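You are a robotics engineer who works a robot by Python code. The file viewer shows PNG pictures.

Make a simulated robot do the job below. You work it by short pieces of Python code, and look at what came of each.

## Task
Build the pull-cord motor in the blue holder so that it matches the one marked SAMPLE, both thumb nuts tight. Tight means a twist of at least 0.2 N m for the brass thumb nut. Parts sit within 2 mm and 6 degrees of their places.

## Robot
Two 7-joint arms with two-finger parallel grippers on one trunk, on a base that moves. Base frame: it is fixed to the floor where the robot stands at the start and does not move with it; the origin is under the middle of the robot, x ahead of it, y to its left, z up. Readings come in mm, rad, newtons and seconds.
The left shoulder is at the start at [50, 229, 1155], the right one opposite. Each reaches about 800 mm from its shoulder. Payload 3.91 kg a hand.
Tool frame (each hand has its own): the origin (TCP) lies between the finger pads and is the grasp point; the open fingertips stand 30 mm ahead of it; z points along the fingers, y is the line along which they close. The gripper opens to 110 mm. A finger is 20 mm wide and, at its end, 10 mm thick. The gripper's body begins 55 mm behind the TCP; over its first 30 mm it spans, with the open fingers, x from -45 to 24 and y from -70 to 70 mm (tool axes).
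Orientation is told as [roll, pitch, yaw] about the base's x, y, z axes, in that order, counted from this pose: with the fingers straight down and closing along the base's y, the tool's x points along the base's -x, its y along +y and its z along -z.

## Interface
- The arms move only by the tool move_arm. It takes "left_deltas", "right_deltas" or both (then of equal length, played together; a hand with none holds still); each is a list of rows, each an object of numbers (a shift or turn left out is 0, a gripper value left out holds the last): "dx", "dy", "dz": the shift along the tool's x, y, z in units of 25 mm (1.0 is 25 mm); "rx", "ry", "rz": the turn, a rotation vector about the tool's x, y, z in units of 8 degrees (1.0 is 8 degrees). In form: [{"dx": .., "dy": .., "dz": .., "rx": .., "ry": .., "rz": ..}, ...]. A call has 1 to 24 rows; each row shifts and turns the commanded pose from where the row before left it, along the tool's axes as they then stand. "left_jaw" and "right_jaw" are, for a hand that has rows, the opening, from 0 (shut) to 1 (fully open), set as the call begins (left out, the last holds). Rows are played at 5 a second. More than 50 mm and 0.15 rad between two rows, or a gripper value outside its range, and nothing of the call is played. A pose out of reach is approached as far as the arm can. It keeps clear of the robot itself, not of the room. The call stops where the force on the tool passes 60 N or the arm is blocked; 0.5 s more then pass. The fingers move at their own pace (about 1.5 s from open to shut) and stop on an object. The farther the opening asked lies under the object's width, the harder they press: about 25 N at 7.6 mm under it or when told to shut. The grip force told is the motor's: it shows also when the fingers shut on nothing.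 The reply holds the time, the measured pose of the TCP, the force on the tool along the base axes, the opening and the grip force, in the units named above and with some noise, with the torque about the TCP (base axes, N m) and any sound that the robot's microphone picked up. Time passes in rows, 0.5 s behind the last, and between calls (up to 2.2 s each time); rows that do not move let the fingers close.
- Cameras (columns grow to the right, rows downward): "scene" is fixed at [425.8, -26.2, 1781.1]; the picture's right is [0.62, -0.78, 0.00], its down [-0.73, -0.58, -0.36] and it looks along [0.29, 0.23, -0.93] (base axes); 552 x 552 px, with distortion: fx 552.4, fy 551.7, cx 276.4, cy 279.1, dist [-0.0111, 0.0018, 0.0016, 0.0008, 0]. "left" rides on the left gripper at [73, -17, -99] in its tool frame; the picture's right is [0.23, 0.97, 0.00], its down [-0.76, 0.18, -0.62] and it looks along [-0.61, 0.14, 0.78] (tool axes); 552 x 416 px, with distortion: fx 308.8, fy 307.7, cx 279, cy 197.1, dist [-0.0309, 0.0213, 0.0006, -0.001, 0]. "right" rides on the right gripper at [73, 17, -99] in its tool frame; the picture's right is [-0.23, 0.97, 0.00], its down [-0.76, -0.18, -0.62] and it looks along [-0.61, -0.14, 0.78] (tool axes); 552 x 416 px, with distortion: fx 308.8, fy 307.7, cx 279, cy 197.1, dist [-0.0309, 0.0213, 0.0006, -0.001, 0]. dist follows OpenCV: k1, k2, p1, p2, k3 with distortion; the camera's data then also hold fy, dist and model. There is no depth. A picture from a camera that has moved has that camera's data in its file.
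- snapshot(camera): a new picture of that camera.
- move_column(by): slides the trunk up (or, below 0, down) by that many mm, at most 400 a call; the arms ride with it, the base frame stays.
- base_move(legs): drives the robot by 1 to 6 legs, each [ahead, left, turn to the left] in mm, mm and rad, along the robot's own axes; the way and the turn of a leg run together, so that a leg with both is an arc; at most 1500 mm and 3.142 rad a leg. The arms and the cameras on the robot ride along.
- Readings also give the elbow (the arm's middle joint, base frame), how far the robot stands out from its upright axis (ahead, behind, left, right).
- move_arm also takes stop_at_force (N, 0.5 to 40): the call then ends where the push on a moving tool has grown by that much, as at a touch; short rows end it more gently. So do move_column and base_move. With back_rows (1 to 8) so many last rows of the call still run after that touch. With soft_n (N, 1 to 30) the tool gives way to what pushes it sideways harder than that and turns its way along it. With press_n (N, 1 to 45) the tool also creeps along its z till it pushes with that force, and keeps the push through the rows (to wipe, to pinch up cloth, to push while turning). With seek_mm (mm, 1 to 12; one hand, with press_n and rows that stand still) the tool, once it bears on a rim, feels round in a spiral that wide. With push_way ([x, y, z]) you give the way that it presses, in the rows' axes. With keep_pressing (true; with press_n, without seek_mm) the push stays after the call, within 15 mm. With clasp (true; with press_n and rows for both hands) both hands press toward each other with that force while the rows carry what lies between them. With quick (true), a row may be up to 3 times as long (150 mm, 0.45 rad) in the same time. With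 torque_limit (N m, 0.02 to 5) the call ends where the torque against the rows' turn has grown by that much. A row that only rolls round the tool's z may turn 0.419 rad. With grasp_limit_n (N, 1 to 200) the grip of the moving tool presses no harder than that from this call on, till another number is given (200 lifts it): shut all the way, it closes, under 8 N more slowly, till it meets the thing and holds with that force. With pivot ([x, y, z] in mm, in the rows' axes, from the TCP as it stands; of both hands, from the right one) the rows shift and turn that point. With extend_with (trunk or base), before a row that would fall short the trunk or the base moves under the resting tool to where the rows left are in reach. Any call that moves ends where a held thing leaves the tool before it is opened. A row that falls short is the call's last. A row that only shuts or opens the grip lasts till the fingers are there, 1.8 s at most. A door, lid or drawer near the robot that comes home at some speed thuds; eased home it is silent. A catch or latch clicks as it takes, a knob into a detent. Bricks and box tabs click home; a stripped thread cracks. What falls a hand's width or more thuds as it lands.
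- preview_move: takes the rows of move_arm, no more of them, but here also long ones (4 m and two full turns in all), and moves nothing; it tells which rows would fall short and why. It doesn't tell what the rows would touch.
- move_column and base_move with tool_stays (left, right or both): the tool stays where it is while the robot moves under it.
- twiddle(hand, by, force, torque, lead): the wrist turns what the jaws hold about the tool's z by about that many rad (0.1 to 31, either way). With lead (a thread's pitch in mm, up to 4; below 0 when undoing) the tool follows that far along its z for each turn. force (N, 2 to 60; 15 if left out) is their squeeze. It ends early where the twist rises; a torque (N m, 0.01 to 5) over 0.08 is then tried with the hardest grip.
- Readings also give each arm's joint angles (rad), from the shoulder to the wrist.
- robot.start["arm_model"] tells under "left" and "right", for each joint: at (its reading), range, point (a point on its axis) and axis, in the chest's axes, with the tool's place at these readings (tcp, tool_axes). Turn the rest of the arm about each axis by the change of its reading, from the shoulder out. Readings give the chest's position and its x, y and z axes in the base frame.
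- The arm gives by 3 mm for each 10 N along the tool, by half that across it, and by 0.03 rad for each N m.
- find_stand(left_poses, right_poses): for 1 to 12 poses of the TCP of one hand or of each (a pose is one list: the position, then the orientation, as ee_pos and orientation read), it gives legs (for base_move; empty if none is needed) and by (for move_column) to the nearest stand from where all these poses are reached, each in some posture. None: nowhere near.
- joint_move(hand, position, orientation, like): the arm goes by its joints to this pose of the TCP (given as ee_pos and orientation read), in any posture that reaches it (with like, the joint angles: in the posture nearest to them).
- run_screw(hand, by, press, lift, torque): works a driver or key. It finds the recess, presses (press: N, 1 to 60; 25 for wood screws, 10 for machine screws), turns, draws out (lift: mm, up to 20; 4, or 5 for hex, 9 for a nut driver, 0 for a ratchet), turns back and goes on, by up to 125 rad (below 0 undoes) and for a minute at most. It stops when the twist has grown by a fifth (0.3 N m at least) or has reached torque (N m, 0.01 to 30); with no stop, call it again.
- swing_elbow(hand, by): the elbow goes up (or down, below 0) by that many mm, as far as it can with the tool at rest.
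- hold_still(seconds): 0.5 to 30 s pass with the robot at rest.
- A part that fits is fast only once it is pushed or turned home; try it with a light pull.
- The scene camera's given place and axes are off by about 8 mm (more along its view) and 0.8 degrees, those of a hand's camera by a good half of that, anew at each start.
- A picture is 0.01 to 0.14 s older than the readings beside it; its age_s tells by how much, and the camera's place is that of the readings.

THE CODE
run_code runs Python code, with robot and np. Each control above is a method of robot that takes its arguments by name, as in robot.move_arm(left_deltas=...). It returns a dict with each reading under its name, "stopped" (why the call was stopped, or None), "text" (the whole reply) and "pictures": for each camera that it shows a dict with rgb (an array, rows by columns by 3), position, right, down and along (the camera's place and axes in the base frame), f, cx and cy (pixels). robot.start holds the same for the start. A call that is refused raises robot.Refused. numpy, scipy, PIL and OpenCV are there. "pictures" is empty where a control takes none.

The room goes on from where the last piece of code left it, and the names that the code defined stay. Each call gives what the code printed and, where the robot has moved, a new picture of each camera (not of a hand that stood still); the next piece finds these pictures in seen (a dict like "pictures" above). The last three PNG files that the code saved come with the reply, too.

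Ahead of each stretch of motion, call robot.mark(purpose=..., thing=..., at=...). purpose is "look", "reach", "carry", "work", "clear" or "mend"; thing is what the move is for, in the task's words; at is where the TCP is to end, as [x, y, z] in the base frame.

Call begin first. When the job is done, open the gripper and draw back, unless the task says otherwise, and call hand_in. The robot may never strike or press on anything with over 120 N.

Request:
begin()

```text
The code runs in /workdir/runs/start0.
time: 0.0
left_ee_pos: [425.2, 376.0, 1122.2]
left_orientation: [0.0, -0.001, 0.001]
left_ft_force: [-0.6, -0.8, 0.0]
left_moment: [-0.01, -0.02, 0.0]
left_finger_gap: 110.2
left_gripper_force: 0.0
left_joint angles: [-0.435, 2.173, 0.545, 1.698, 2.108, -1.531, 0.408]
left_elbow: [141.7, 477.7, 1313.8]
right_ee_pos: [417.7, 8.8, 1107.8]
right_orientation: [-0.001, -0.001, 0.001]
right_ft_force: [0.5, -0.6, 0.3]
right_moment: [0.01, 0.03, 0.03]
right_finger_gap: 110.0
right_gripper_force: 0.0
right_joint angles: [1.744, 0.206, -1.325, 1.574, -1.395, 1.848, -1.728]
right_elbow: [351.4, -271.2, 1212.7]
trunk travel left (down, up): [-375.0, 128.0]
robot x, y, heading: [-2.1, -1.5, 0.002]
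stands out: [471.0, 295.0, 551.0, 334.0]
chest position: [-0.5, 0.2, 1155.6]
chest axes: [[1.0, 0.0, 0.0], [0.0, 1.0, 0.0], [0.0, 0.0, 1.0]]
at 0 s; pictures: scene, right, left
```

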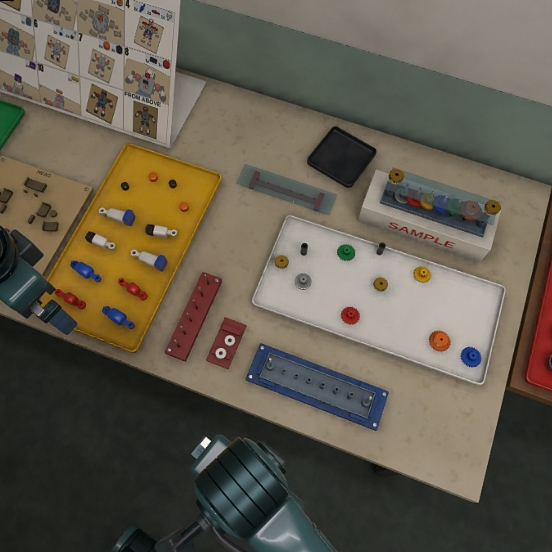

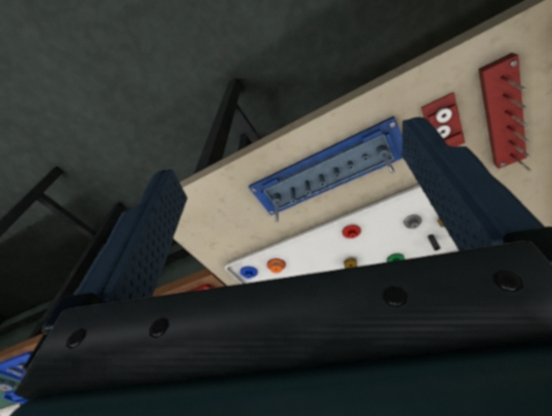

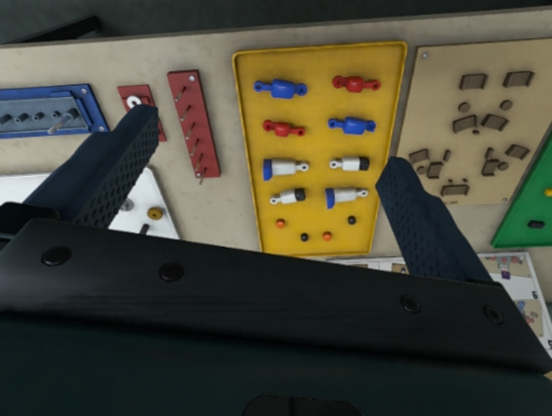

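```python
import cv2, json
from PIL import Image
print(robot.start.keys())
print(robot.start['arm_model'])
P=robot.start['pictures']
for k,v in P.items():
    print(k,{a:b for a,b in v.items() if a!='rgb'})
def crop(img,x0,y0,x1,y1,s,name):
    im=Image.fromarray(np.asarray(img)).crop((x0,y0,x1,y1)).resize((int((x1-x0)*s),int((y1-y0)*s)),Image.BICUBIC)
    im.save(name)
sc=P['scene']['rgb']
crop(sc,350,150,520,280,6,'a.png')
crop(sc,230,190,520,400,4,'b.png')
crop(sc,150,260,400,440,4,'c.png')
```

```text
dict_keys(['stopped', 'text', 'time', 'left_ee_pos', 'left_orientation', 'left_ft_force', 'left_moment', 'left_finger_gap', 'left_gripper_force', 'left_joint angles', 'left_elbow', 'right_ee_pos', 'right_orientation', 'right_ft_force', 'right_moment', 'right_finger_gap', 'right_gripper_force', 'right_joint angles', 'right_elbow', 'trunk travel left (down, up)', 'robot x, y, heading', 'stands out', 'chest position', 'chest axes', 'pictures', 'arm_model'])
{'left': {'at': [-0.43494, 2.17276, 0.54419, 1.69855, 2.10923, -1.53118, 0.40823], 'range': [[-1.15192, 2.96706], [-0.40143, 2.56563], [-2.56563, 2.56563], [0.03491, 2.51327], [-2.86234, 2.86234], [-2.00713, 2.00713], [-3.00197, 3.00197]], 'point': [[50.0, 164.6, 0.0], [50.0, 229.0, 0.0], [72.2, 305.6, 47.8], [143.1, 478.6, 159.7], [238.3, 456.2, 166.2], [425.5, 375.5, 158.2], [425.5, 375.5, 103.2]], 'axis': [[0.0, -1.0, 0.0], [0.9069, 0.0, -0.4214], [-0.2387, -0.8242, -0.5136], [0.1723, 0.4845, -0.8576], [-0.9175, 0.3958, 0.0393], [-0.3961, -0.9182, -0.0005], [-0.0005, -0.0003, 1.0]], 'slides': [False, False, False, False, False, False, False], 'tcp': [425.6, 375.5, -31.8], 'tool_axes': [[-1.0, -0.0009, -0.0005], [-0.0009, 1.0, 0.0003], [0.0005, 0.0003, -1.0]]}, 'right': {'at': [1.74358, 0.20612, -1.32383, 1.57394, -1.39382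, 1.84865, -1.7277], 'range': [[-1.15192, 2.96706], [-0.40143, 2.56563], [-2.56563, 2.56563], [0.03491, 2.51327], [-2.86234, 2.86234], [-2.00713, 2.00713], [-3.00197, 3.00197]], 'point': [[50.0, -164.6, 0.0], [50.0, -229.0, 0.0], [139.7, -248.0, 15.7], [352.0, -273.5, 57.7], [385.7, -186.3, 87.4], [416.4, 7.4, 143.4], [416.4, 7.4, 88.4]], 'axis': [[0.0, -1.0, 0.0], [0.172, 0.0, -0.9851], [0.9642, -0.2047, 0.1684], [-0.2161, -0.2393, 0.9466], [0.1505, 0.9498, 0.2744], [-0.9877, 0.1565, 0.0002], [-0.0001, 0.0002, -1.0]], 'slides': [False, False, False, False, False, False, False], 'tcp': [416.4, 7.5, -46.6], 'tool_axes': [[-1.0, 0.0002, 0.0001], [0.0002, 1.0, 0.0002], [-0.0001, 0.0002, -1.0]]}}
scene {'position': array([ 425.8,  -26.2, 1781.1]), 'right': array([ 0.6233, -0.782 ,  0.    ]), 'down': array([-0.728 , -0.5803, -0.365 ]), 'along': array([ 0.2855,  0.2275, -0.931 ]), 'f': 552.4, 'cx': 276.4, 'cy': 279.1, 'fy': 551.7, 'dist': array([-0.0111,  0.0018,  0.0016,  0.0008,  0.    ]), 'model': 'radial', 'age_s': 0.091}
right {'position': array([ 343.2,   25.5, 1205.1]), 'right': array([ 2.273e-01,  9.738e-01, -9.000e-04]), 'down': array([ 0.7617, -0.1771,  0.6233]), 'along': array([ 0.6068, -0.1422, -0.7821]), 'f': 308.8, 'cx': 279.0, 'cy': 197.1, 'fy': 307.7, 'dist': array([-0.0309,  0.0213,  0.0006, -0.001 ,  0.    ]), 'model': 'radial', 'age_s': 0.026}
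left {'position': array([ 351.8,  358.2, 1222.2]), 'right': array([-0.228 ,  0.9736, -0.0012]), 'down': array([0.7604, 0.1789, 0.6244]), 'along': array([ 0.6081,  0.1415, -0.7812]), 'f': 308.8, 'cx': 279.0, 'cy': 197.1, 'fy': 307.7, 'dist': array([-0.0309,  0.0213,  0.0006, -0.001 ,  0.    ]), 'model': 'radial', 'age_s': 0.035}
at 0 s; pictures: a.png, b.png, c.png
```

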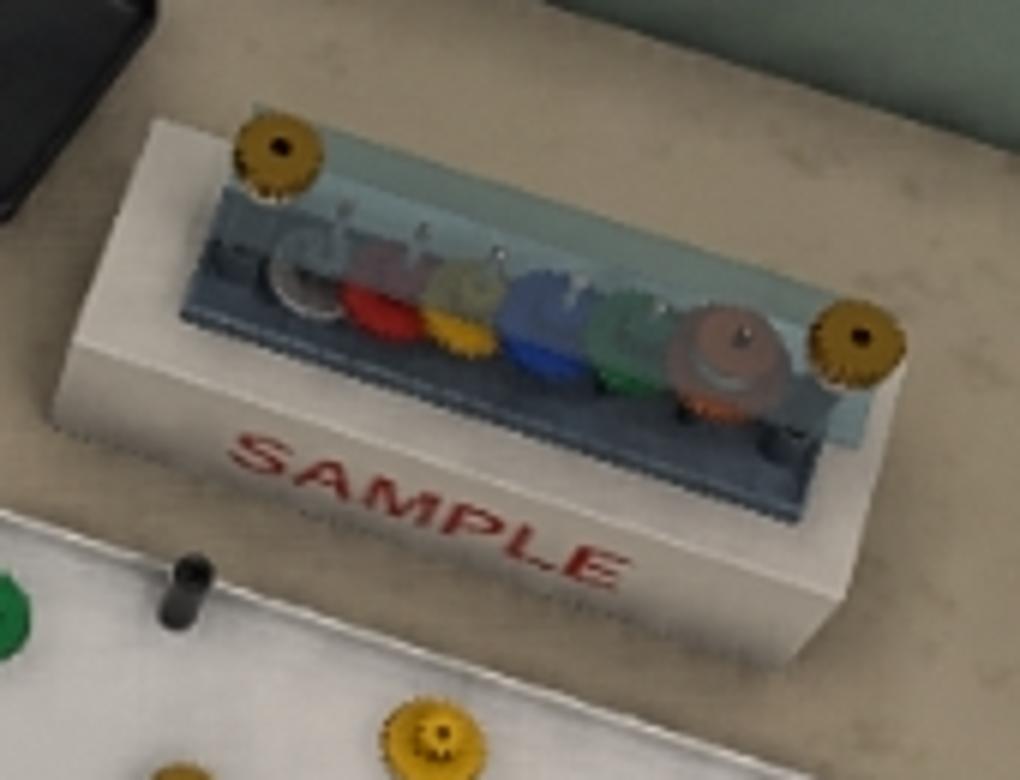

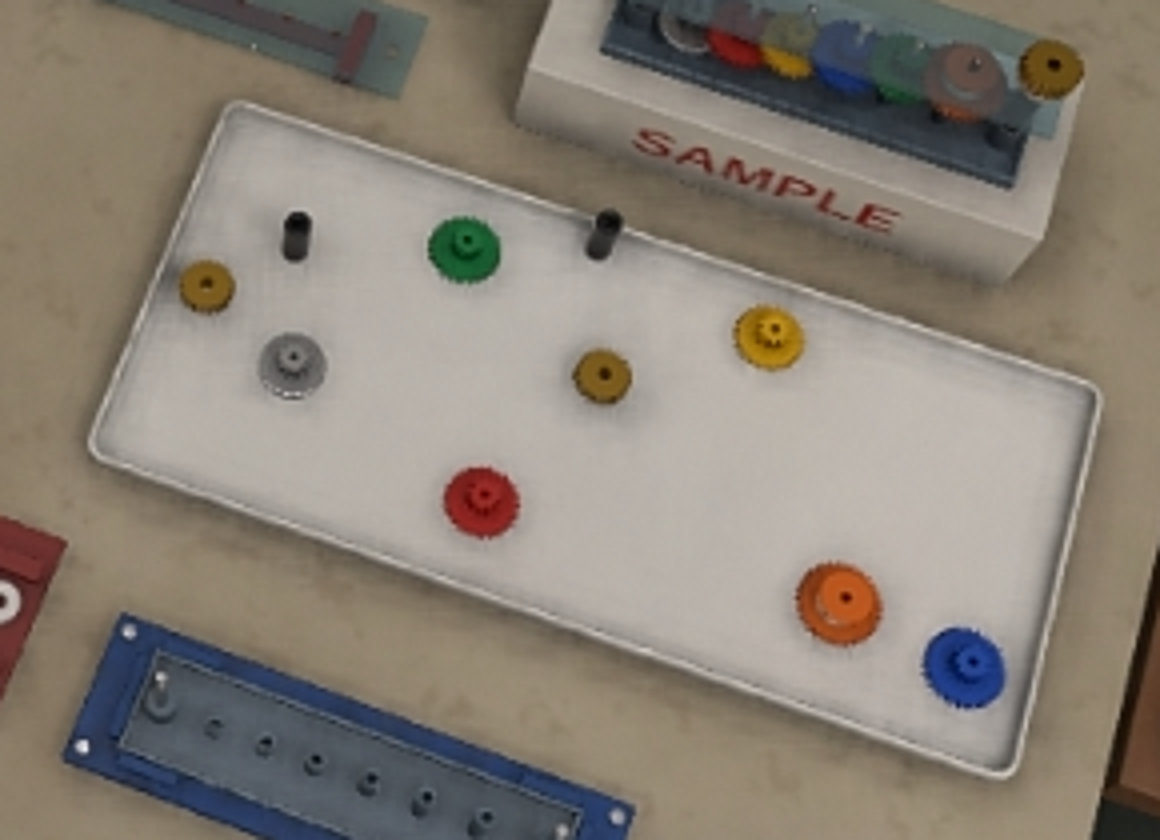

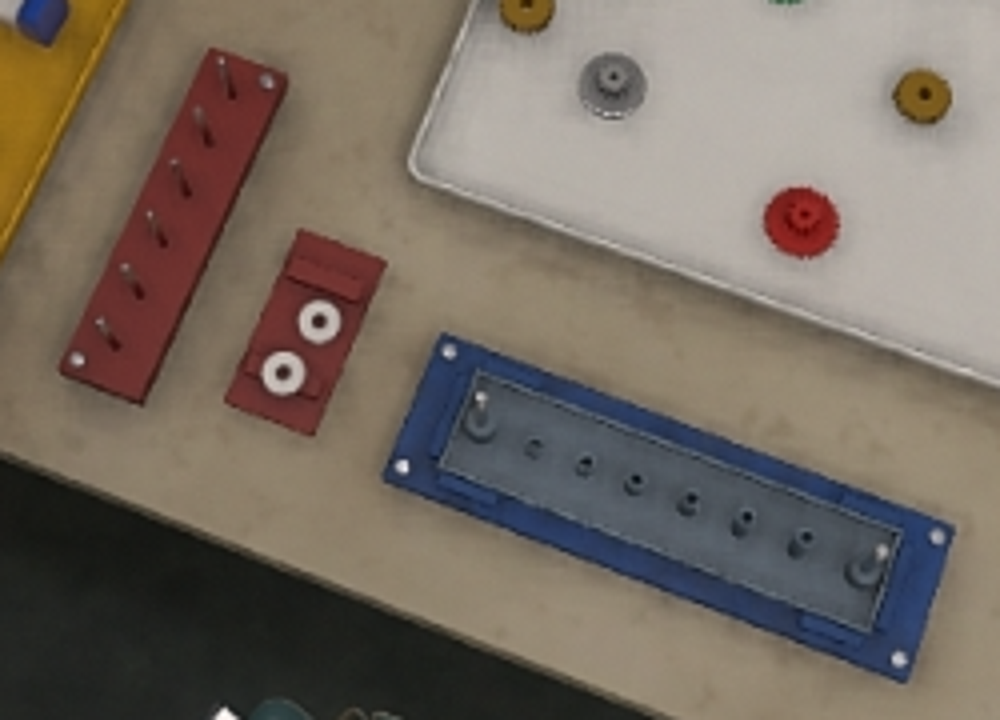

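```python
crop(sc,225,115,395,235,6,'a.png')
crop(P['right']['rgb'],220,40,552,290,3.5,'b.png')
crop(P['left']['rgb'],0,50,260,250,4,'c.png')
```

```text
at 0 s; pictures: a.png, b.png, c.png
```

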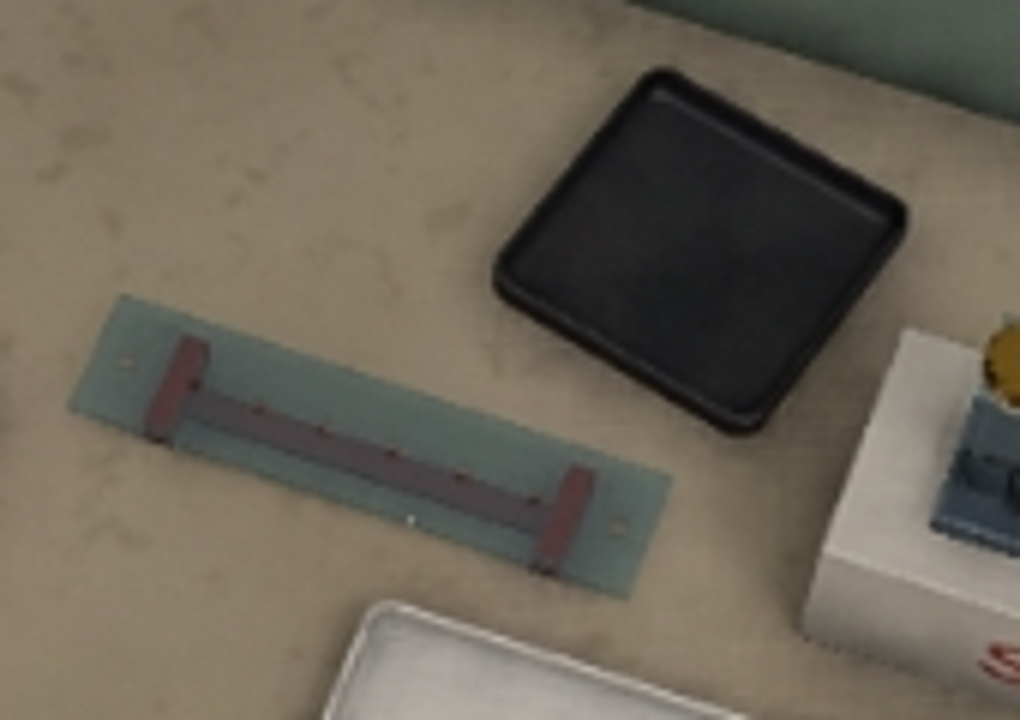

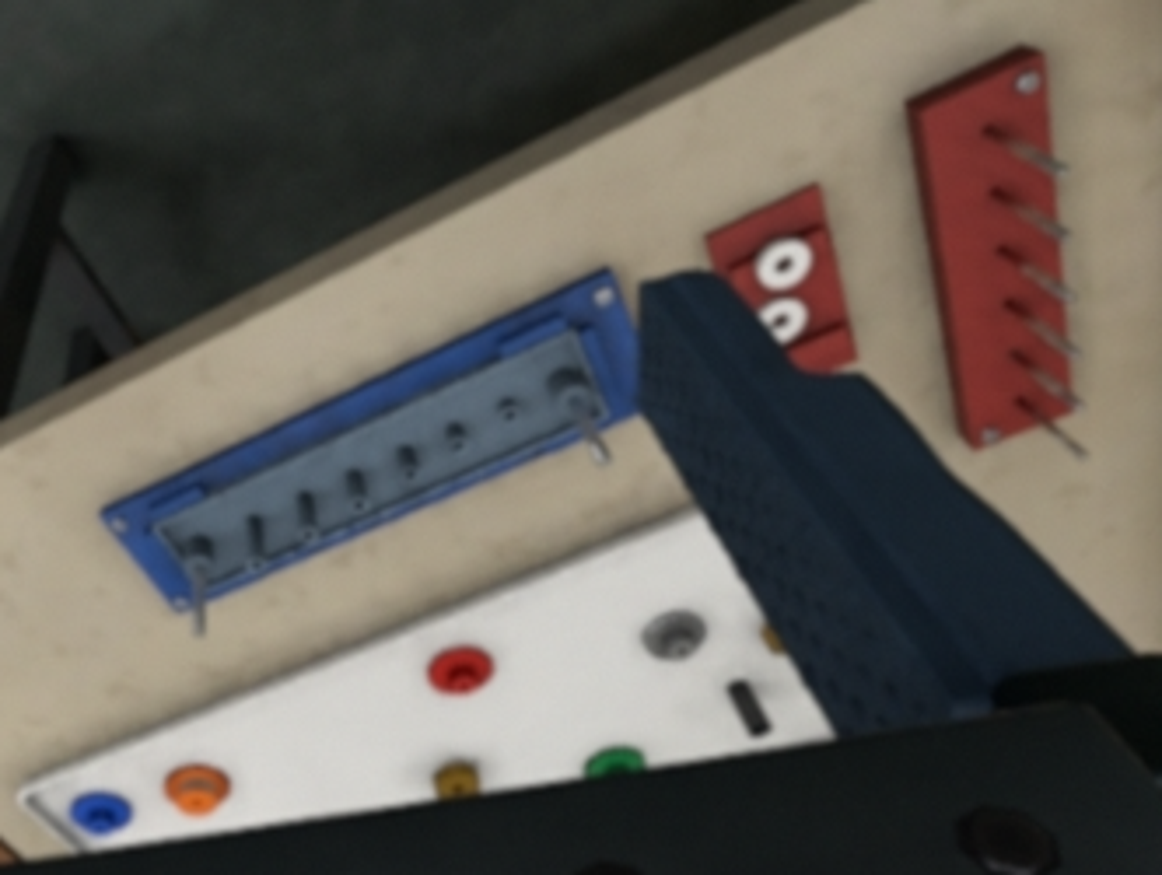

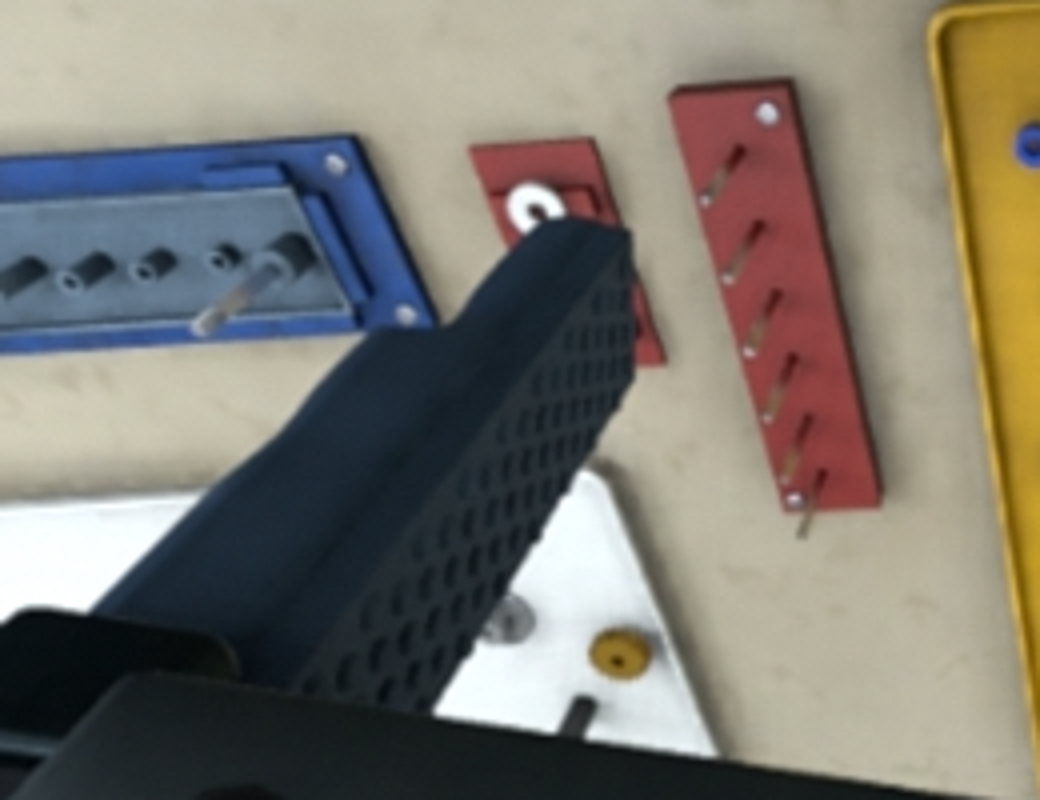

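```python
import copy
from scipy.spatial.transform import Rotation as Rot
from scipy.optimize import least_squares
np.set_printoptions(precision=2,suppress=True,linewidth=160)
def Kof(c): return np.array([[c['f'],0,c['cx']],[0,c.get('fy',c['f']),c['cy']],[0,0,1.]])
def Rof(c):
    R=np.array([c['right'],c['down'],c['along']],float)
    u,s,vt=np.linalg.svd(R); return u@vt
def proj(c,X):
    X=np.atleast_2d(np.array(X,float))
    q=(X-c['position'])@Rof(c).T
    x=q[:,0]/q[:,2]; y=q[:,1]/q[:,2]
    k1,k2,p1,p2,k3=c['dist']; r2=x*x+y*y
    d=1+k1*r2+k2*r2*r2+k3*r2**3
    xd=x*d+2*p1*x*y+p2*(r2+2*x*x); yd=y*d+p1*(r2+2*y*y)+2*p2*x*y
    return np.stack([c['f']*xd+c['cx'],c['fy']*yd+c['cy']],1)
def ray(c,uv):
    p=cv2.undistortPoints(np.array(uv,float).reshape(1,1,2),Kof(c),np.array(c['dist'],float)).ravel()
    d=Rof(c).T@np.array([p[0],p[1],1.]); return d/np.linalg.norm(d)
def onz(c,uv,z):
    d=ray(c,uv); o=np.array(c['position'],float); return o+d*(z-o[2])/d[2]
def tri(obs):
    A=np.zeros((3,3));b=np.zeros(3)
    for c,uv in obs:
        d=ray(c,uv);M=np.eye(3)-np.outer(d,d);A+=M;b+=M@c['position']
    X=np.linalg.solve(A,b)
    return X,[np.round(proj(c,X)[0]-uv,1) for c,uv in obs]
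S,R0,L0=P['scene'],P['right'],P['left']
def z2(x0,y0,s,u,v): return (x0+u/s-0.5,y0+v/s-0.5)
pts={'holder near-left screw':[(S,z2(150,260,4,402,467)),(R0,z2(220,40,3.5,603,296)),(L0,z2(0,50,4,336,163))],
'holder far-left':[(S,z2(150,260,4,449,351)),(L0,z2(0,50,4,406,314))],
'holder near-right':[(S,z2(150,260,4,899,659)),(R0,z2(220,40,3.5,119,525))],
'holder far-right':[(S,z2(150,260,4,937,537)),(R0,z2(220,40,3.5,181,603))],
'rack near screw':[(S,z2(150,260,4,77,359)),(R0,z2(220,40,3.5,1028,82)),(L0,z2(0,50,4,767,112))],
'rack far screw':[(S,z2(150,260,4,267,81)),(R0,z2(220,40,3.5,990,434)),(L0,z2(0,50,4,794,499))],
'washer near':[(S,z2(150,260,4,283,373)),(R0,z2(220,40,3.5,784,264)),(L0,z2(0,50,4,537,211))],
'stud left top':[(S,z2(150,260,4,481,398)),(R0,z2(220,40,3.5,601,457)),(L0,z2(0,50,4,201,327))],
'stud right top':[(S,z2(150,260,4,882,551)),(R0,z2(220,40,3.5,199,630))],
'axle1 top':[(S,z2(150,260,4,101,322)),(R0,z2(220,40,3.5,1064,168)),(L0,z2(0,50,4,707,201))],
'axle6 top':[(S,z2(150,260,4,222,61)),(R0,z2(220,40,3.5,1084,455)),(L0,z2(0,50,4,802,534))],
'nut1':[(S,z2(230,190,4,207,284)),(L0,z2(0,50,4,618,660))],
'red':[(S,z2(230,190,4,484,495)),(R0,z2(220,40,3.5,461,682))],
}
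for k,o in pts.items(): print(k,*tri(o))
```

```text
holder near-left screw [552.52 133.67 813.3 ] [array([ 0.3, -1.8]), array([-0.3, -2.9]), array([-1.7,  0.7])]
holder far-left [604.86 150.11 809.92] [array([ 0.1, -0.6]), array([-0.4, -0.7])]
holder near-right [618.64 -83.18 817.7 ] [array([-0.9, -1.5]), array([-1.8, -0.3])]
holder far-right [670.94 -67.   817.41] [array([-0.8, -1.1]), array([-1.4, -0.1])]
rack near screw [499.88 275.31 820.47] [array([ 1.3, -1.9]), array([ 1.7, -4.4]), array([-1.6,  0.3])]
rack far screw [651.68 294.93 818.85] [array([ 1.2, -0.4]), array([ 1.6, -2.3]), array([-0.8,  0.8])]
washer near [551.72 200.53 818.26] [array([ 0.7, -1.7]), array([ 0.4, -3.1]), array([-1.7,  0.4])]
stud left top [587.5  116.41 872.  ] [array([ 0.2, -1.5]), array([-0.2, -2.1]), array([-1.7,  0.1])]
stud right top [637.53 -49.94 875.87] [array([-1. , -1.3]), array([-1.7, -0.1])]
axle1 top [515.33 266.84 859.76] [array([ 0.9, -2.2]), array([ 1.1, -3.5]), array([-1.9, -0.5])]
axle6 top [637.48 304.54 858.52] [array([ 1.1, -0.8]), array([ 1.6, -2.9]), array([-1.1,  0.9])]
nut1 [756.75 225.72 816.74] [array([0. , 0.2]), array([0.1, 0.1])]
red [751.92  60.84 821.32] [array([0.1, 0.1]), array([ 0.2, -0. ])]
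at 0 s; pictures: none, as the robot has not moved
```

```python
def topview(c,z,x0,x1,y0,y1,s,name=None,grid=None):
    # picture: up = +x, left = +y
    xs=np.arange(x1,x0,-1/s); ys=np.arange(y1,y0,-1/s)
    X,Y=np.meshgrid(xs,ys,indexing='ij')
    uv=proj(c,np.stack([X.ravel(),Y.ravel(),np.full(X.size,z)],1)).astype(np.float32)
    im=cv2.remap(np.asarray(c['rgb']),uv[:,0].reshape(X.shape),uv[:,1].reshape(X.shape),cv2.INTER_CUBIC)
    if grid:
        for gx in np.arange(np.ceil(x0/grid)*grid,x1,grid):
            r=int(round((x1-gx)*s)); cv2.line(im,(0,r),(12,r),(255,255,0),1); cv2.putText(im,str(int(gx)),(14,r+4),0,0.4,(255,255,0),1)
        for gy in np.arange(np.ceil(y0/grid)*grid,y1,grid):
            q=int(round((y1-gy)*s)); cv2.line(im,(q,0),(q,12),(255,255,0),1); cv2.putText(im,str(int(gy)),(q-10,24),0,0.4,(255,255,0),1)
    if name: Image.fromarray(im).save(name)
    return im
topview(S,812,440,1120,-260,480,1.5,'a.png',50)
for k,uv in dict(grey=(303,281),red=(350,315),green=(346,252),yellow=(422,274),orange=(440,341),blue=(471,356),nut1=(281.5,261.5),nut2=(380.5,284),sp1=(303.5,253),sp2=(379.5,253)).items(): print(k,onz(S,uv,815))
```

```text
grey [750.13 168.47 815.  ]
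red [750.77  60.43 815.  ]
green [848.82 140.45 815.  ]
yellow [901.36   1.7  815.  ]
orange [811.96 -94.91 815.  ]
blue [ 823.06 -152.97  815.  ]
nut1 [756.24 224.74 815.  ]
nut2 [835.82  51.39 815.  ]
sp1 [796.39 202.81 815.  ]
sp2 [887.13  89.08 815.  ]
at 0 s; pictures: a.png
```

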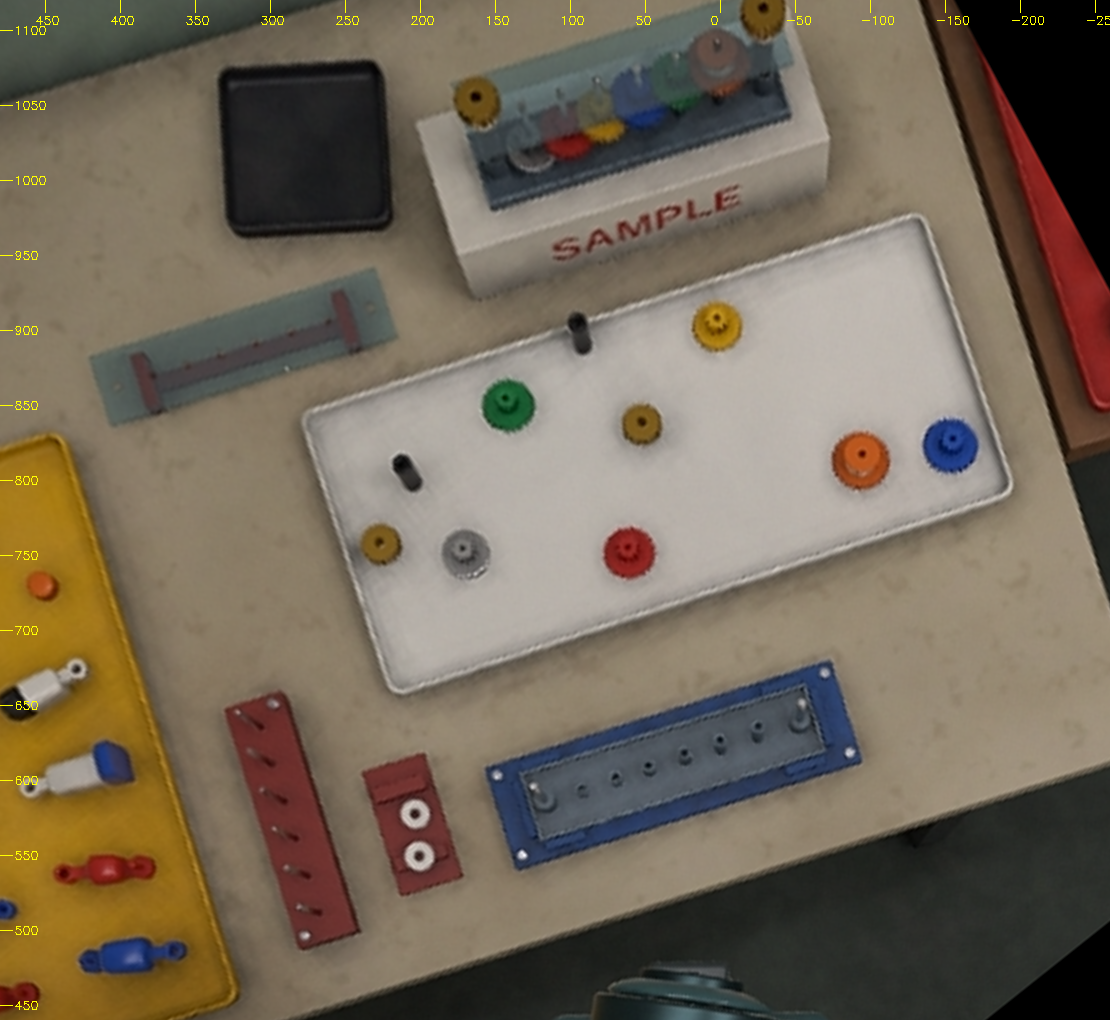

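```python
rs=[robot.snapshot(camera='right') for i in range(6)]
print(rs[0].keys()); print(rs[0]['text'])
for r in rs:
    c=r['pictures']['right']; print(r.get('time'),r.get('right_ee_pos'),r.get('right_orientation'),c['position'],np.round(c['along'],4).tolist())
ss=[robot.snapshot(camera='scene')['pictures']['scene'] for i in range(8)]
S0=dict(ss[0]); S0['rgb']=np.mean([s['rgb'] for s in ss],0).round().astype(np.uint8)
crop(S0['rgb'],375,160,510,250,8,'a.png')
crop(S0['rgb'],195,305,265,380,12,'b.png')
th=np.radians(16)
print(robot.find_stand(left_poses=[[880,310,860,0,0,th],[515,267,880,0,0,th],[612,33,900,0,0,th]],right_poses=[[901,2,850,0,0,th],[823,-153,850,0,0,th],[612,33,900,0,0,th]]))
```

```text
dict_keys(['stopped', 'text', 'taken', 'pictures'])
taken
None None None [ 343.2   25.5 1205.1] [0.6068, -0.1422, -0.7821]
None None None [ 343.2   25.5 1205.1] [0.6068, -0.1422, -0.7821]
None None None [ 343.2   25.5 1205.1] [0.6068, -0.1422, -0.7821]
None None None [ 343.2   25.5 1205.1] [0.6068, -0.1422, -0.7821]
None None None [ 343.2   25.5 1205.1] [0.6068, -0.1422, -0.7821]
None None None [ 343.2   25.5 1205.1] [0.6068, -0.1422, -0.7821]
{'stopped': None, 'text': 'legs: [[375.0, -75.0, 0.0], [0.0, 0.0, 0.262]]\nby: -300.0', 'legs': [[375.0, -75.0, 0.0], [0.0, 0.0, 0.262]], 'by': -300.0, 'pictures': {}}
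at 0 s; pictures: scene, a.png, b.png
```

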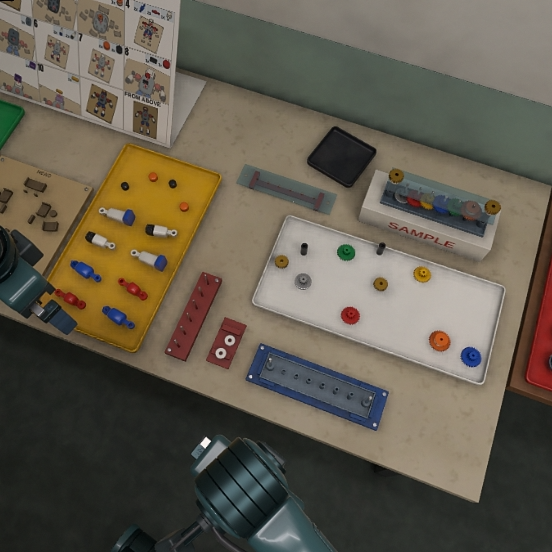

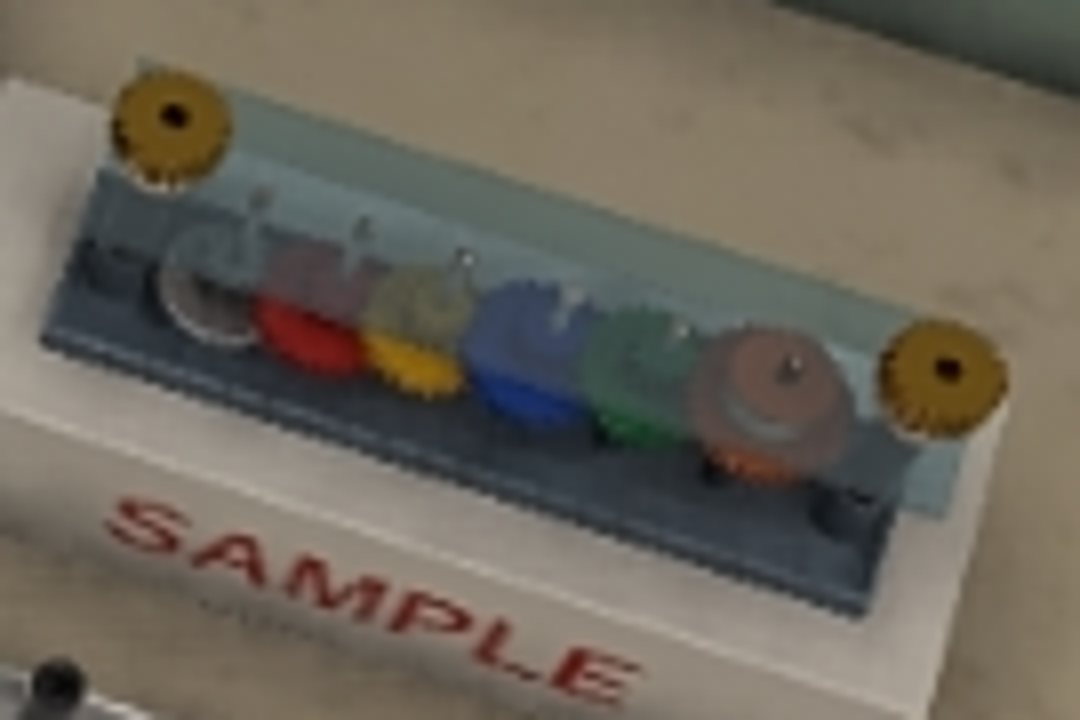

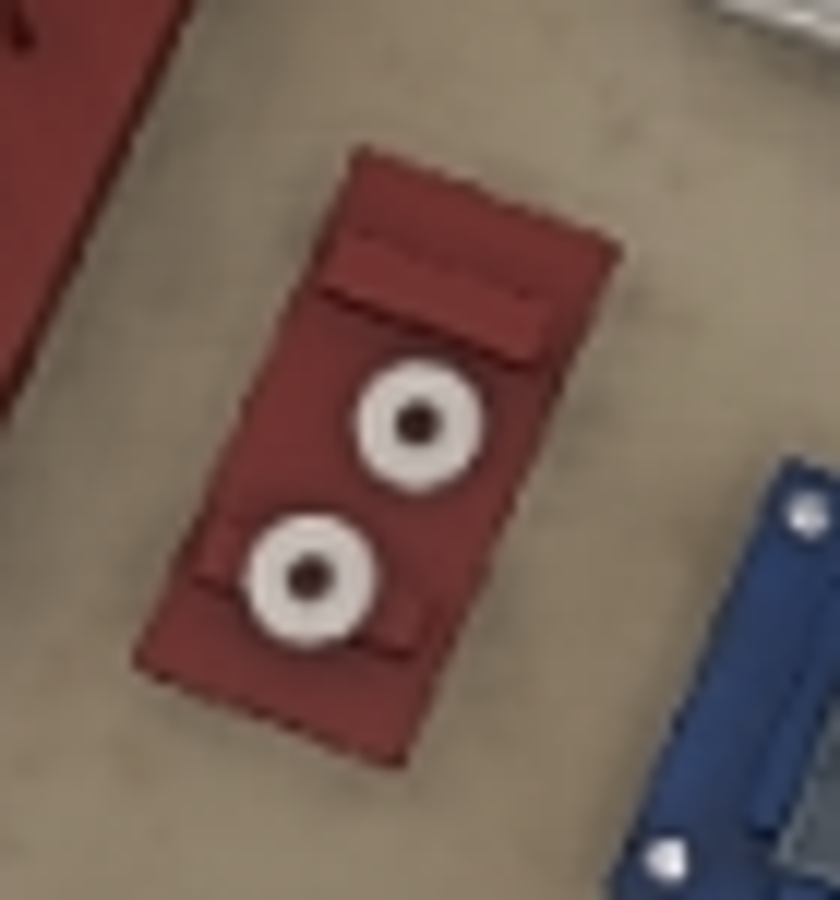

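```python
LOG=[]
def keep(r,tag=''):
    LOG.append((tag,r)); return r
def brief(r,h='right'):
    print('t',r.get('time'),'stopped:',r['stopped'],'| pos',r[h+'_ee_pos'],'ori',r[h+'_orientation'],'F',r[h+'_ft_force'],'M',r[h+'_moment'],'gap',r[h+'_finger_gap'],'gf',r[h+'_gripper_force'])
t=0.27
U=np.array([np.cos(t),np.sin(t)]);V=np.array([-np.sin(t),np.cos(t)])
goal=220*U+125*V
a=t/2; Rm=np.array([[np.cos(a),np.sin(a)],[-np.sin(a),np.cos(a)]])
leg=Rm@goal
print(goal,leg)
robot.mark(purpose='reach',thing='axles in the rack',at=[float(goal[0]+418*U[0]),float(goal[1]+418*U[1]),1108])
r=keep(robot.base_move(legs=[[float(leg[0]),float(leg[1]),t]]),'base1')
print(r['text'])
```

```text
[178.69 179.15] [201.17 153.47]
time: 2.1
left_ee_pos: [486.5, 652.3, 1123.6]
left_orientation: [-0.001, -0.002, 0.267]
left_ft_force: [0.5, 0.6, 0.2]
left_moment: [-0.01, -0.01, -0.02]
left_finger_gap: 110.2
left_gripper_force: 0.0
left_joint angles: [-0.435, 2.173, 0.545, 1.698, 2.11, -1.531, 0.408]
left_elbow: [188.5, 676.0, 1315.6]
right_ee_pos: [574.4, 294.7, 1108.3]
right_orientation: [0.0, -0.001, 0.267]
right_ft_force: [0.0, 0.2, 0.0]
right_moment: [0.05, 0.01, -0.02]
right_finger_gap: 110.0
right_gripper_force: 0.1
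right_joint angles: [1.744, 0.206, -1.325, 1.574, -1.393, 1.848, -1.728]
right_elbow: [585.5, 6.5, 1212.4]
trunk travel left (down, up): [-375.0, 128.0]
robot x, y, heading: [174.9, 179.5, 0.265]
stands out: [470.0, 295.0, 550.0, 335.0]
chest position: [174.7, 177.4, 1153.8]
chest axes: [[0.9646, 0.2636, 0.0007], [-0.2636, 0.9646, 0.0004], [-0.0006, -0.0006, 1.0]]
at 2 s; pictures: scene, right, left
```

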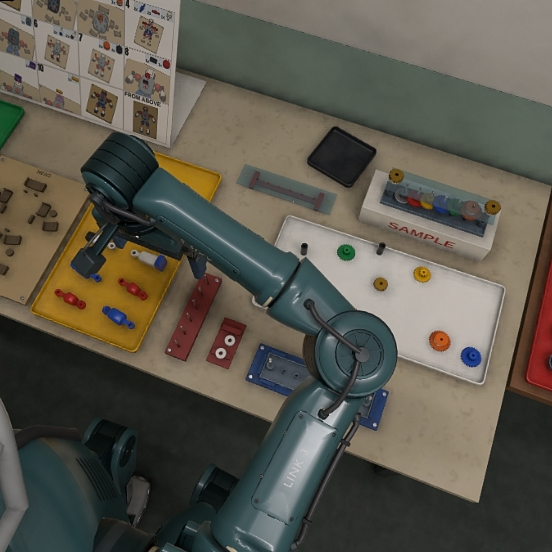

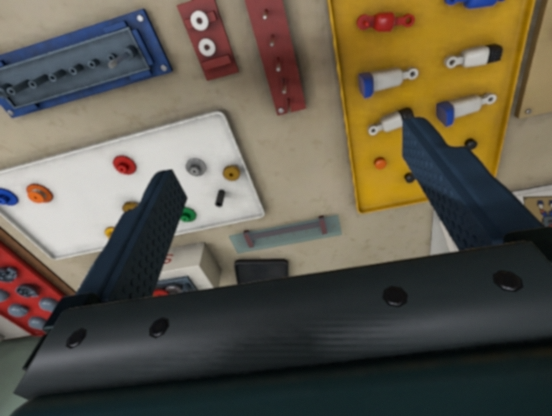

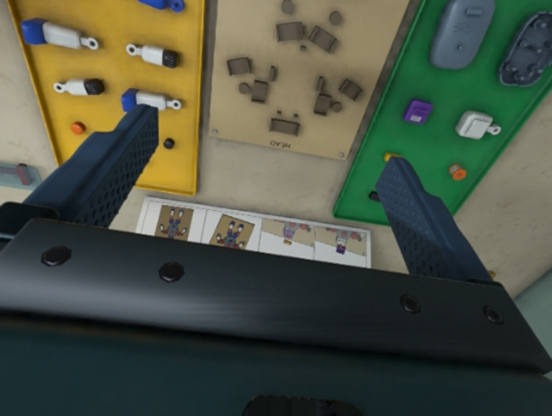

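```python
S1=r['pictures']['scene'];R1=r['pictures']['right'];L1=r['pictures']['left']
crop(S1['rgb'],0,370,260,552,4,'a.png')
crop(R1['rgb'],0,0,360,290,3.2,'b.png')
for uv in [(125,480),(85,437),(110,425),(140,490)]:
    print(uv,[(z,np.round([onz(S1,uv,z)[:2]@U,onz(S1,uv,z)[:2]@V]).tolist()) for z in (200,800,1000,1150)])
for uv in [(0,315),(479,502),(240,412)]: p=onz(S0,uv,808);print('edge',p,p[:2]@U,p[:2]@V)
for c,rr in ((R0,robot.start),(R1,r)):
    print(np.array(c['position'])-rr['right_ee_pos'])
print(robot.find_stand(right_poses=[[880,310,860,0,0,t+np.pi/2],[515,267,880,0,0,t],[612,33,900,0,0,t+np.pi/2],[901,2,850,0,0,t+np.pi/2],[823,-153,850,0,0,t+np.pi/2]])['text'])
print(robot.find_stand(right_poses=[[880,310,860,0,0,t-np.pi/2],[515,267,880,0,0,t],[612,33,900,0,0,t-np.pi/2],[901,2,850,0,0,t-np.pi/2],[823,-153,850,0,0,t-np.pi/2]])['text'])
```

```text
Traceback (most recent call last):
  File "code7", line 2, in <module>
    S1=r['pictures']['scene'];R1=r['pictures']['right'];L1=r['pictures']['left']
       ~~~~~~~~~~~~~^^^^^^^^^
KeyError: 'scene'
at 2 s; pictures: none, as the robot has not moved
```

```python
S1=seen['scene'];R1=seen['right'];L1=seen['left']
crop(S1['rgb'],0,370,260,552,4,'a.png')
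crop(R1['rgb'],0,0,360,290,3.2,'b.png')
for uv in [(125,480),(85,437),(110,425),(140,490)]:
    print(uv,[(z,np.round([onz(S1,uv,z)[:2]@U,onz(S1,uv,z)[:2]@V]).tolist()) for z in (200,800,1000,1150)])
for uv in [(0,315),(479,502),(240,412)]: p=onz(S0,uv,808);print('edge',p,p[:2]@U,p[:2]@V)
for c,rr in ((R0,robot.start),(R1,r)):
    print(np.array(c['position'])-rr['right_ee_pos'],c['position'])
print(robot.find_stand(right_poses=[[880,310,860,0,0,t+np.pi/2],[515,267,880,0,0,t],[612,33,900,0,0,t+np.pi/2],[901,2,850,0,0,t+np.pi/2],[823,-153,850,0,0,t+np.pi/2]])['text'])
print(robot.find_stand(right_poses=[[880,310,860,0,0,t-np.pi/2],[515,267,880,0,0,t],[612,33,900,0,0,t-np.pi/2],[901,2,850,0,0,t-np.pi/2],[823,-153,850,0,0,t-np.pi/2]])['text'])
```

```text
(125, 480) [(200, [279.0, 252.0]), (800, [326.0, 103.0]), (1000, [342.0, 54.0]), (1150, [354.0, 17.0])]
(85, 437) [(200, [334.0, 408.0]), (800, [360.0, 200.0]), (1000, [369.0, 131.0]), (1150, [376.0, 79.0])]
(110, 425) [(200, [389.0, 360.0]), (800, [395.0, 171.0]), (1000, [396.0, 108.0]), (1150, [398.0, 60.0])]
(140, 490) [(200, [272.0, 202.0]), (800, [322.0, 73.0]), (1000, [339.0, 30.0]), (1150, [351.0, -3.0])]
edge [349.55 567.63 808.  ] 488.2883697616017 453.8291921056582
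edge [ 624.34 -291.43  808.  ] 523.9911503085124 -447.4041201870191
edge [491.75 106.87 808.  ] 502.44310936032093 -28.163492697209072
[-74.5  16.7  97.3] [ 343.2   25.5 1205.1]
[-74.3  -2.5  98.6] [ 500.1  292.2 1206.9]
legs: [[75.0, 0.0, 0.0], [0.0, 0.0, 0.262]]
by: -200.0
legs: [[75.0, 0.0, 0.0], [0.0, 0.0, 0.262]]
by: -200.0
at 2 s; pictures: scene, a.png, b.png
```

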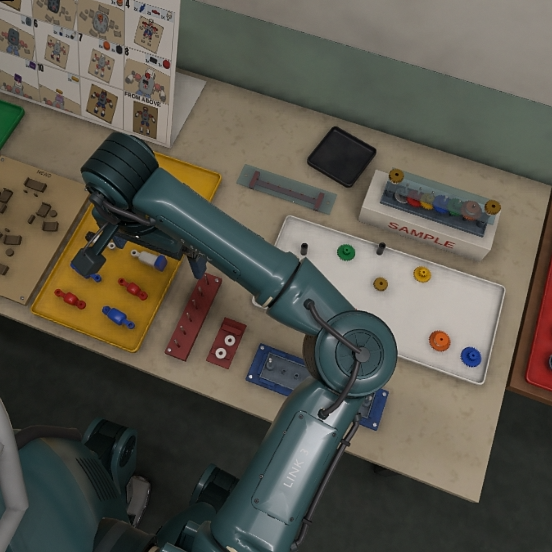

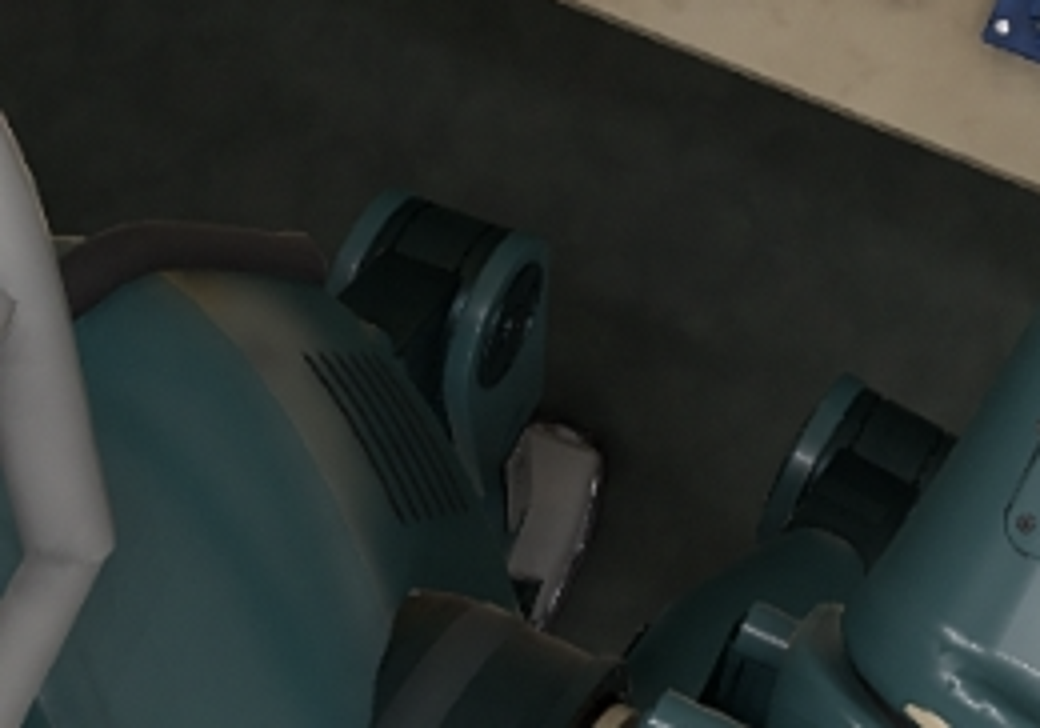

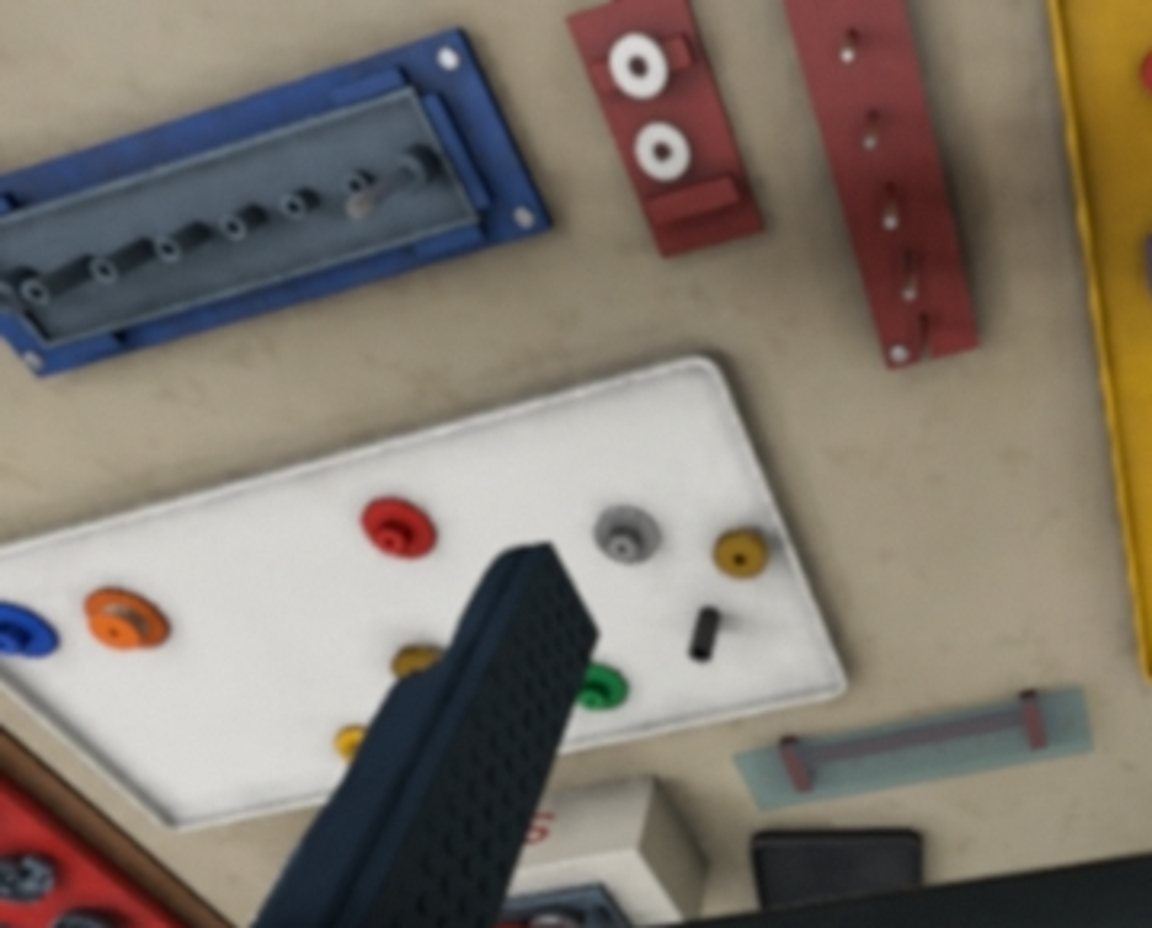

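```python
robot.mark(purpose='reach',thing='axles in the rack',at=[671,321,1108])
r=keep(robot.base_move(legs=[[100,0,0]]),'base2')
print(r['text'])
D0=np.diag([-1.,1,-1])
def Rt(o): return Rot.from_euler('xyz',o).as_matrix()@D0
def rpy(R): return Rot.from_matrix(R@D0).as_euler('xyz')
CMD={'right':[np.array(r['right_ee_pos'],float),Rt([0,0,r['right_orientation'][2]])],'left':[np.array(r['left_ee_pos'],float),Rt([0,0,r['left_orientation'][2]])]}
def rows_from(poses,h='right'):
    p,R=CMD[h]; out=[]
    for q,Q in poses:
        d=R.T@(q-p)/25; w=Rot.from_matrix(R.T@Q).as_rotvec()/np.radians(8)
        out.append(dict(zip(['dx','dy','dz','rx','ry','rz'],[float(round(x,5)) for x in list(d)+list(w)])))
        p,R=q,Q
    return out
def path(way,Rg=None,h='right',vmax=38,wmax=0.135,blend=25,nmin=3,rot_span=(0,1),tail=0):
    p0,R0_=CMD[h]; Rg=R0_ if Rg is None else Rg
    W=[p0]+[np.array(w,float) for w in way]
    pts=[W[0]]
    for i in range(1,len(W)-1):
        a,b,c=W[i-1],W[i],W[i+1]
        la,lc=np.linalg.norm(b-a),np.linalg.norm(c-b)
        ra,rc=min(blend,la*0.5),min(blend,lc*0.5)
        s=b+(a-b)/max(la,1e-9)*ra; e=b+(c-b)/max(lc,1e-9)*rc
        for k in np.linspace(0,1,12): pts.append((1-k)**2*s+2*k*(1-k)*b+k*k*e)
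    pts.append(W[-1]); pts=np.array(pts)
    sl=np.r_[0,np.cumsum(np.linalg.norm(np.diff(pts,axis=0),axis=1))]
    rv=Rot.from_matrix(R0_.T@Rg).as_rotvec(); ang=np.linalg.norm(rv)
    for n in range(nmin,60):
        k=np.arange(1,n+1); v=np.minimum(1,np.minimum((k-0.3)/2.2,(n-k+0.6)/3.0)); f=np.cumsum(v)/v.sum()
        g=np.clip((f-rot_span[0])/(rot_span[1]-rot_span[0]),0,1)
        if np.diff(np.r_[0,f]).max()*sl[-1]<=vmax and np.diff(np.r_[0,g]).max()*ang<=wmax: break
    poses=[(np.array([np.interp(ff*sl[-1],sl,pts[:,j]) for j in range(3)]),R0_@Rot.from_rotvec(rv*gg).as_matrix()) for ff,gg in zip(f,g)]
    return poses+[poses[-1]]*tail
VIEWS=[]
def play(poses,h='right',jaw=None,tag='',**kw):
    r=None
    for i in range(0,len(poses),24):
        ch=poses[i:i+24]
        a={h+'_deltas':rows_from(ch,h)}
        if jaw is not None: a[h+'_jaw']=float(jaw)/110
        r=keep(robot.move_arm(**a,**kw),tag)
        CMD[h]=[ch[-1][0].copy(),ch[-1][1].copy()]
        if r['stopped']: break
    brief(r,h); print('   cmd',CMD[h][0],np.round(rpy(CMD[h][1]),4).tolist(),'meas-cmd',np.array(r[h+'_ee_pos'])-CMD[h][0],'q',r[h+'_joint angles'])
    extra=[l for l in r['text'].split('\n') if not any(l.startswith(k) for k in ('time','left_','right_','trunk travel','robot x','stands out','chest'))]
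    if extra: print('   ',extra)
    return r
def shot(tag,h='right',n=4):
    cs=[robot.snapshot(camera=h)['pictures'][h] for i in range(n)]
    c=dict(cs[0]); c['f32']=np.mean([x['rgb'] for x in cs],0).astype(np.float32); c['rgb']=c['f32'].round().astype(np.uint8)
    c['tag']=tag; c['hand']=h
    if h in CMD:
        c['cmd']=(CMD[h][0].copy(),CMD[h][1].copy()); rr=LOG[-1][1]; c['meas']=(np.array(rr[h+'_ee_pos']),np.array(rr[h+'_orientation'])); c['gap']=rr[h+'_finger_gap']
    VIEWS.append(c); return c
def preview(poses,h='right'):
    print(robot.preview_move(**{h+'_deltas':rows_from(poses[:24],h)})['text'])
R2=shot('after base2')
TH=np.radians(17.0)
for p_,y_ in [((637,304,890),TH),((515,267,880),TH),((590,95,885),TH),((630,-25,885),TH),((590,95,860),TH-np.pi/2),((630,-25,870),TH-np.pi/2),((823,-153,845),TH-np.pi/2),((901,2,845),TH-np.pi/2),((872,305,850),TH-np.pi/2),((552,200,850),TH-np.pi/2)]:
    print(p_,round(y_,2),end=' '); preview([(np.array(p_,float),Rt([0,0,y_]))])
```

```text
time: 3.5
left_ee_pos: [585.3, 680.1, 1122.6]
left_orientation: [-0.001, 0.0, 0.267]
left_ft_force: [-0.4, -0.8, -0.6]
left_moment: [0.0, 0.03, -0.03]
left_finger_gap: 110.2
left_gripper_force: 0.1
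left_joint angles: [-0.435, 2.173, 0.545, 1.698, 2.108, -1.531, 0.408]
left_elbow: [285.8, 704.0, 1313.5]
right_ee_pos: [673.1, 320.4, 1108.6]
right_orientation: [0.0, -0.001, 0.267]
right_ft_force: [-0.3, 0.6, 0.3]
right_moment: [0.03, 0.03, 0.02]
right_finger_gap: 110.0
right_gripper_force: 0.2
right_joint angles: [1.744, 0.206, -1.325, 1.574, -1.395, 1.848, -1.728]
right_elbow: [686.1, 34.9, 1211.8]
trunk travel left (down, up): [-375.0, 128.0]
robot x, y, heading: [270.0, 207.2, 0.264]
stands out: [471.0, 295.0, 551.0, 334.0]
chest position: [273.7, 204.1, 1154.5]
chest axes: [[0.9646, 0.2636, -0.0007], [-0.2636, 0.9646, 0.0], [0.0006, 0.0002, 1.0]]
(637, 304, 890) 0.3 every row is in reach
(515, 267, 880) 0.3 every row is in reach
(590, 95, 885) 0.3 every row is in reach
(630, -25, 885) 0.3 every row is in reach
(590, 95, 860) -1.27 every row is in reach
(630, -25, 870) -1.27 every row is in reach
(823, -153, 845) -1.27 every row is in reach
(901, 2, 845) -1.27 every row is in reach
(872, 305, 850) -1.27 every row is in reach
(552, 200, 850) -1.27 every row is in reach
at 4 s; pictures: scene, right, left
```

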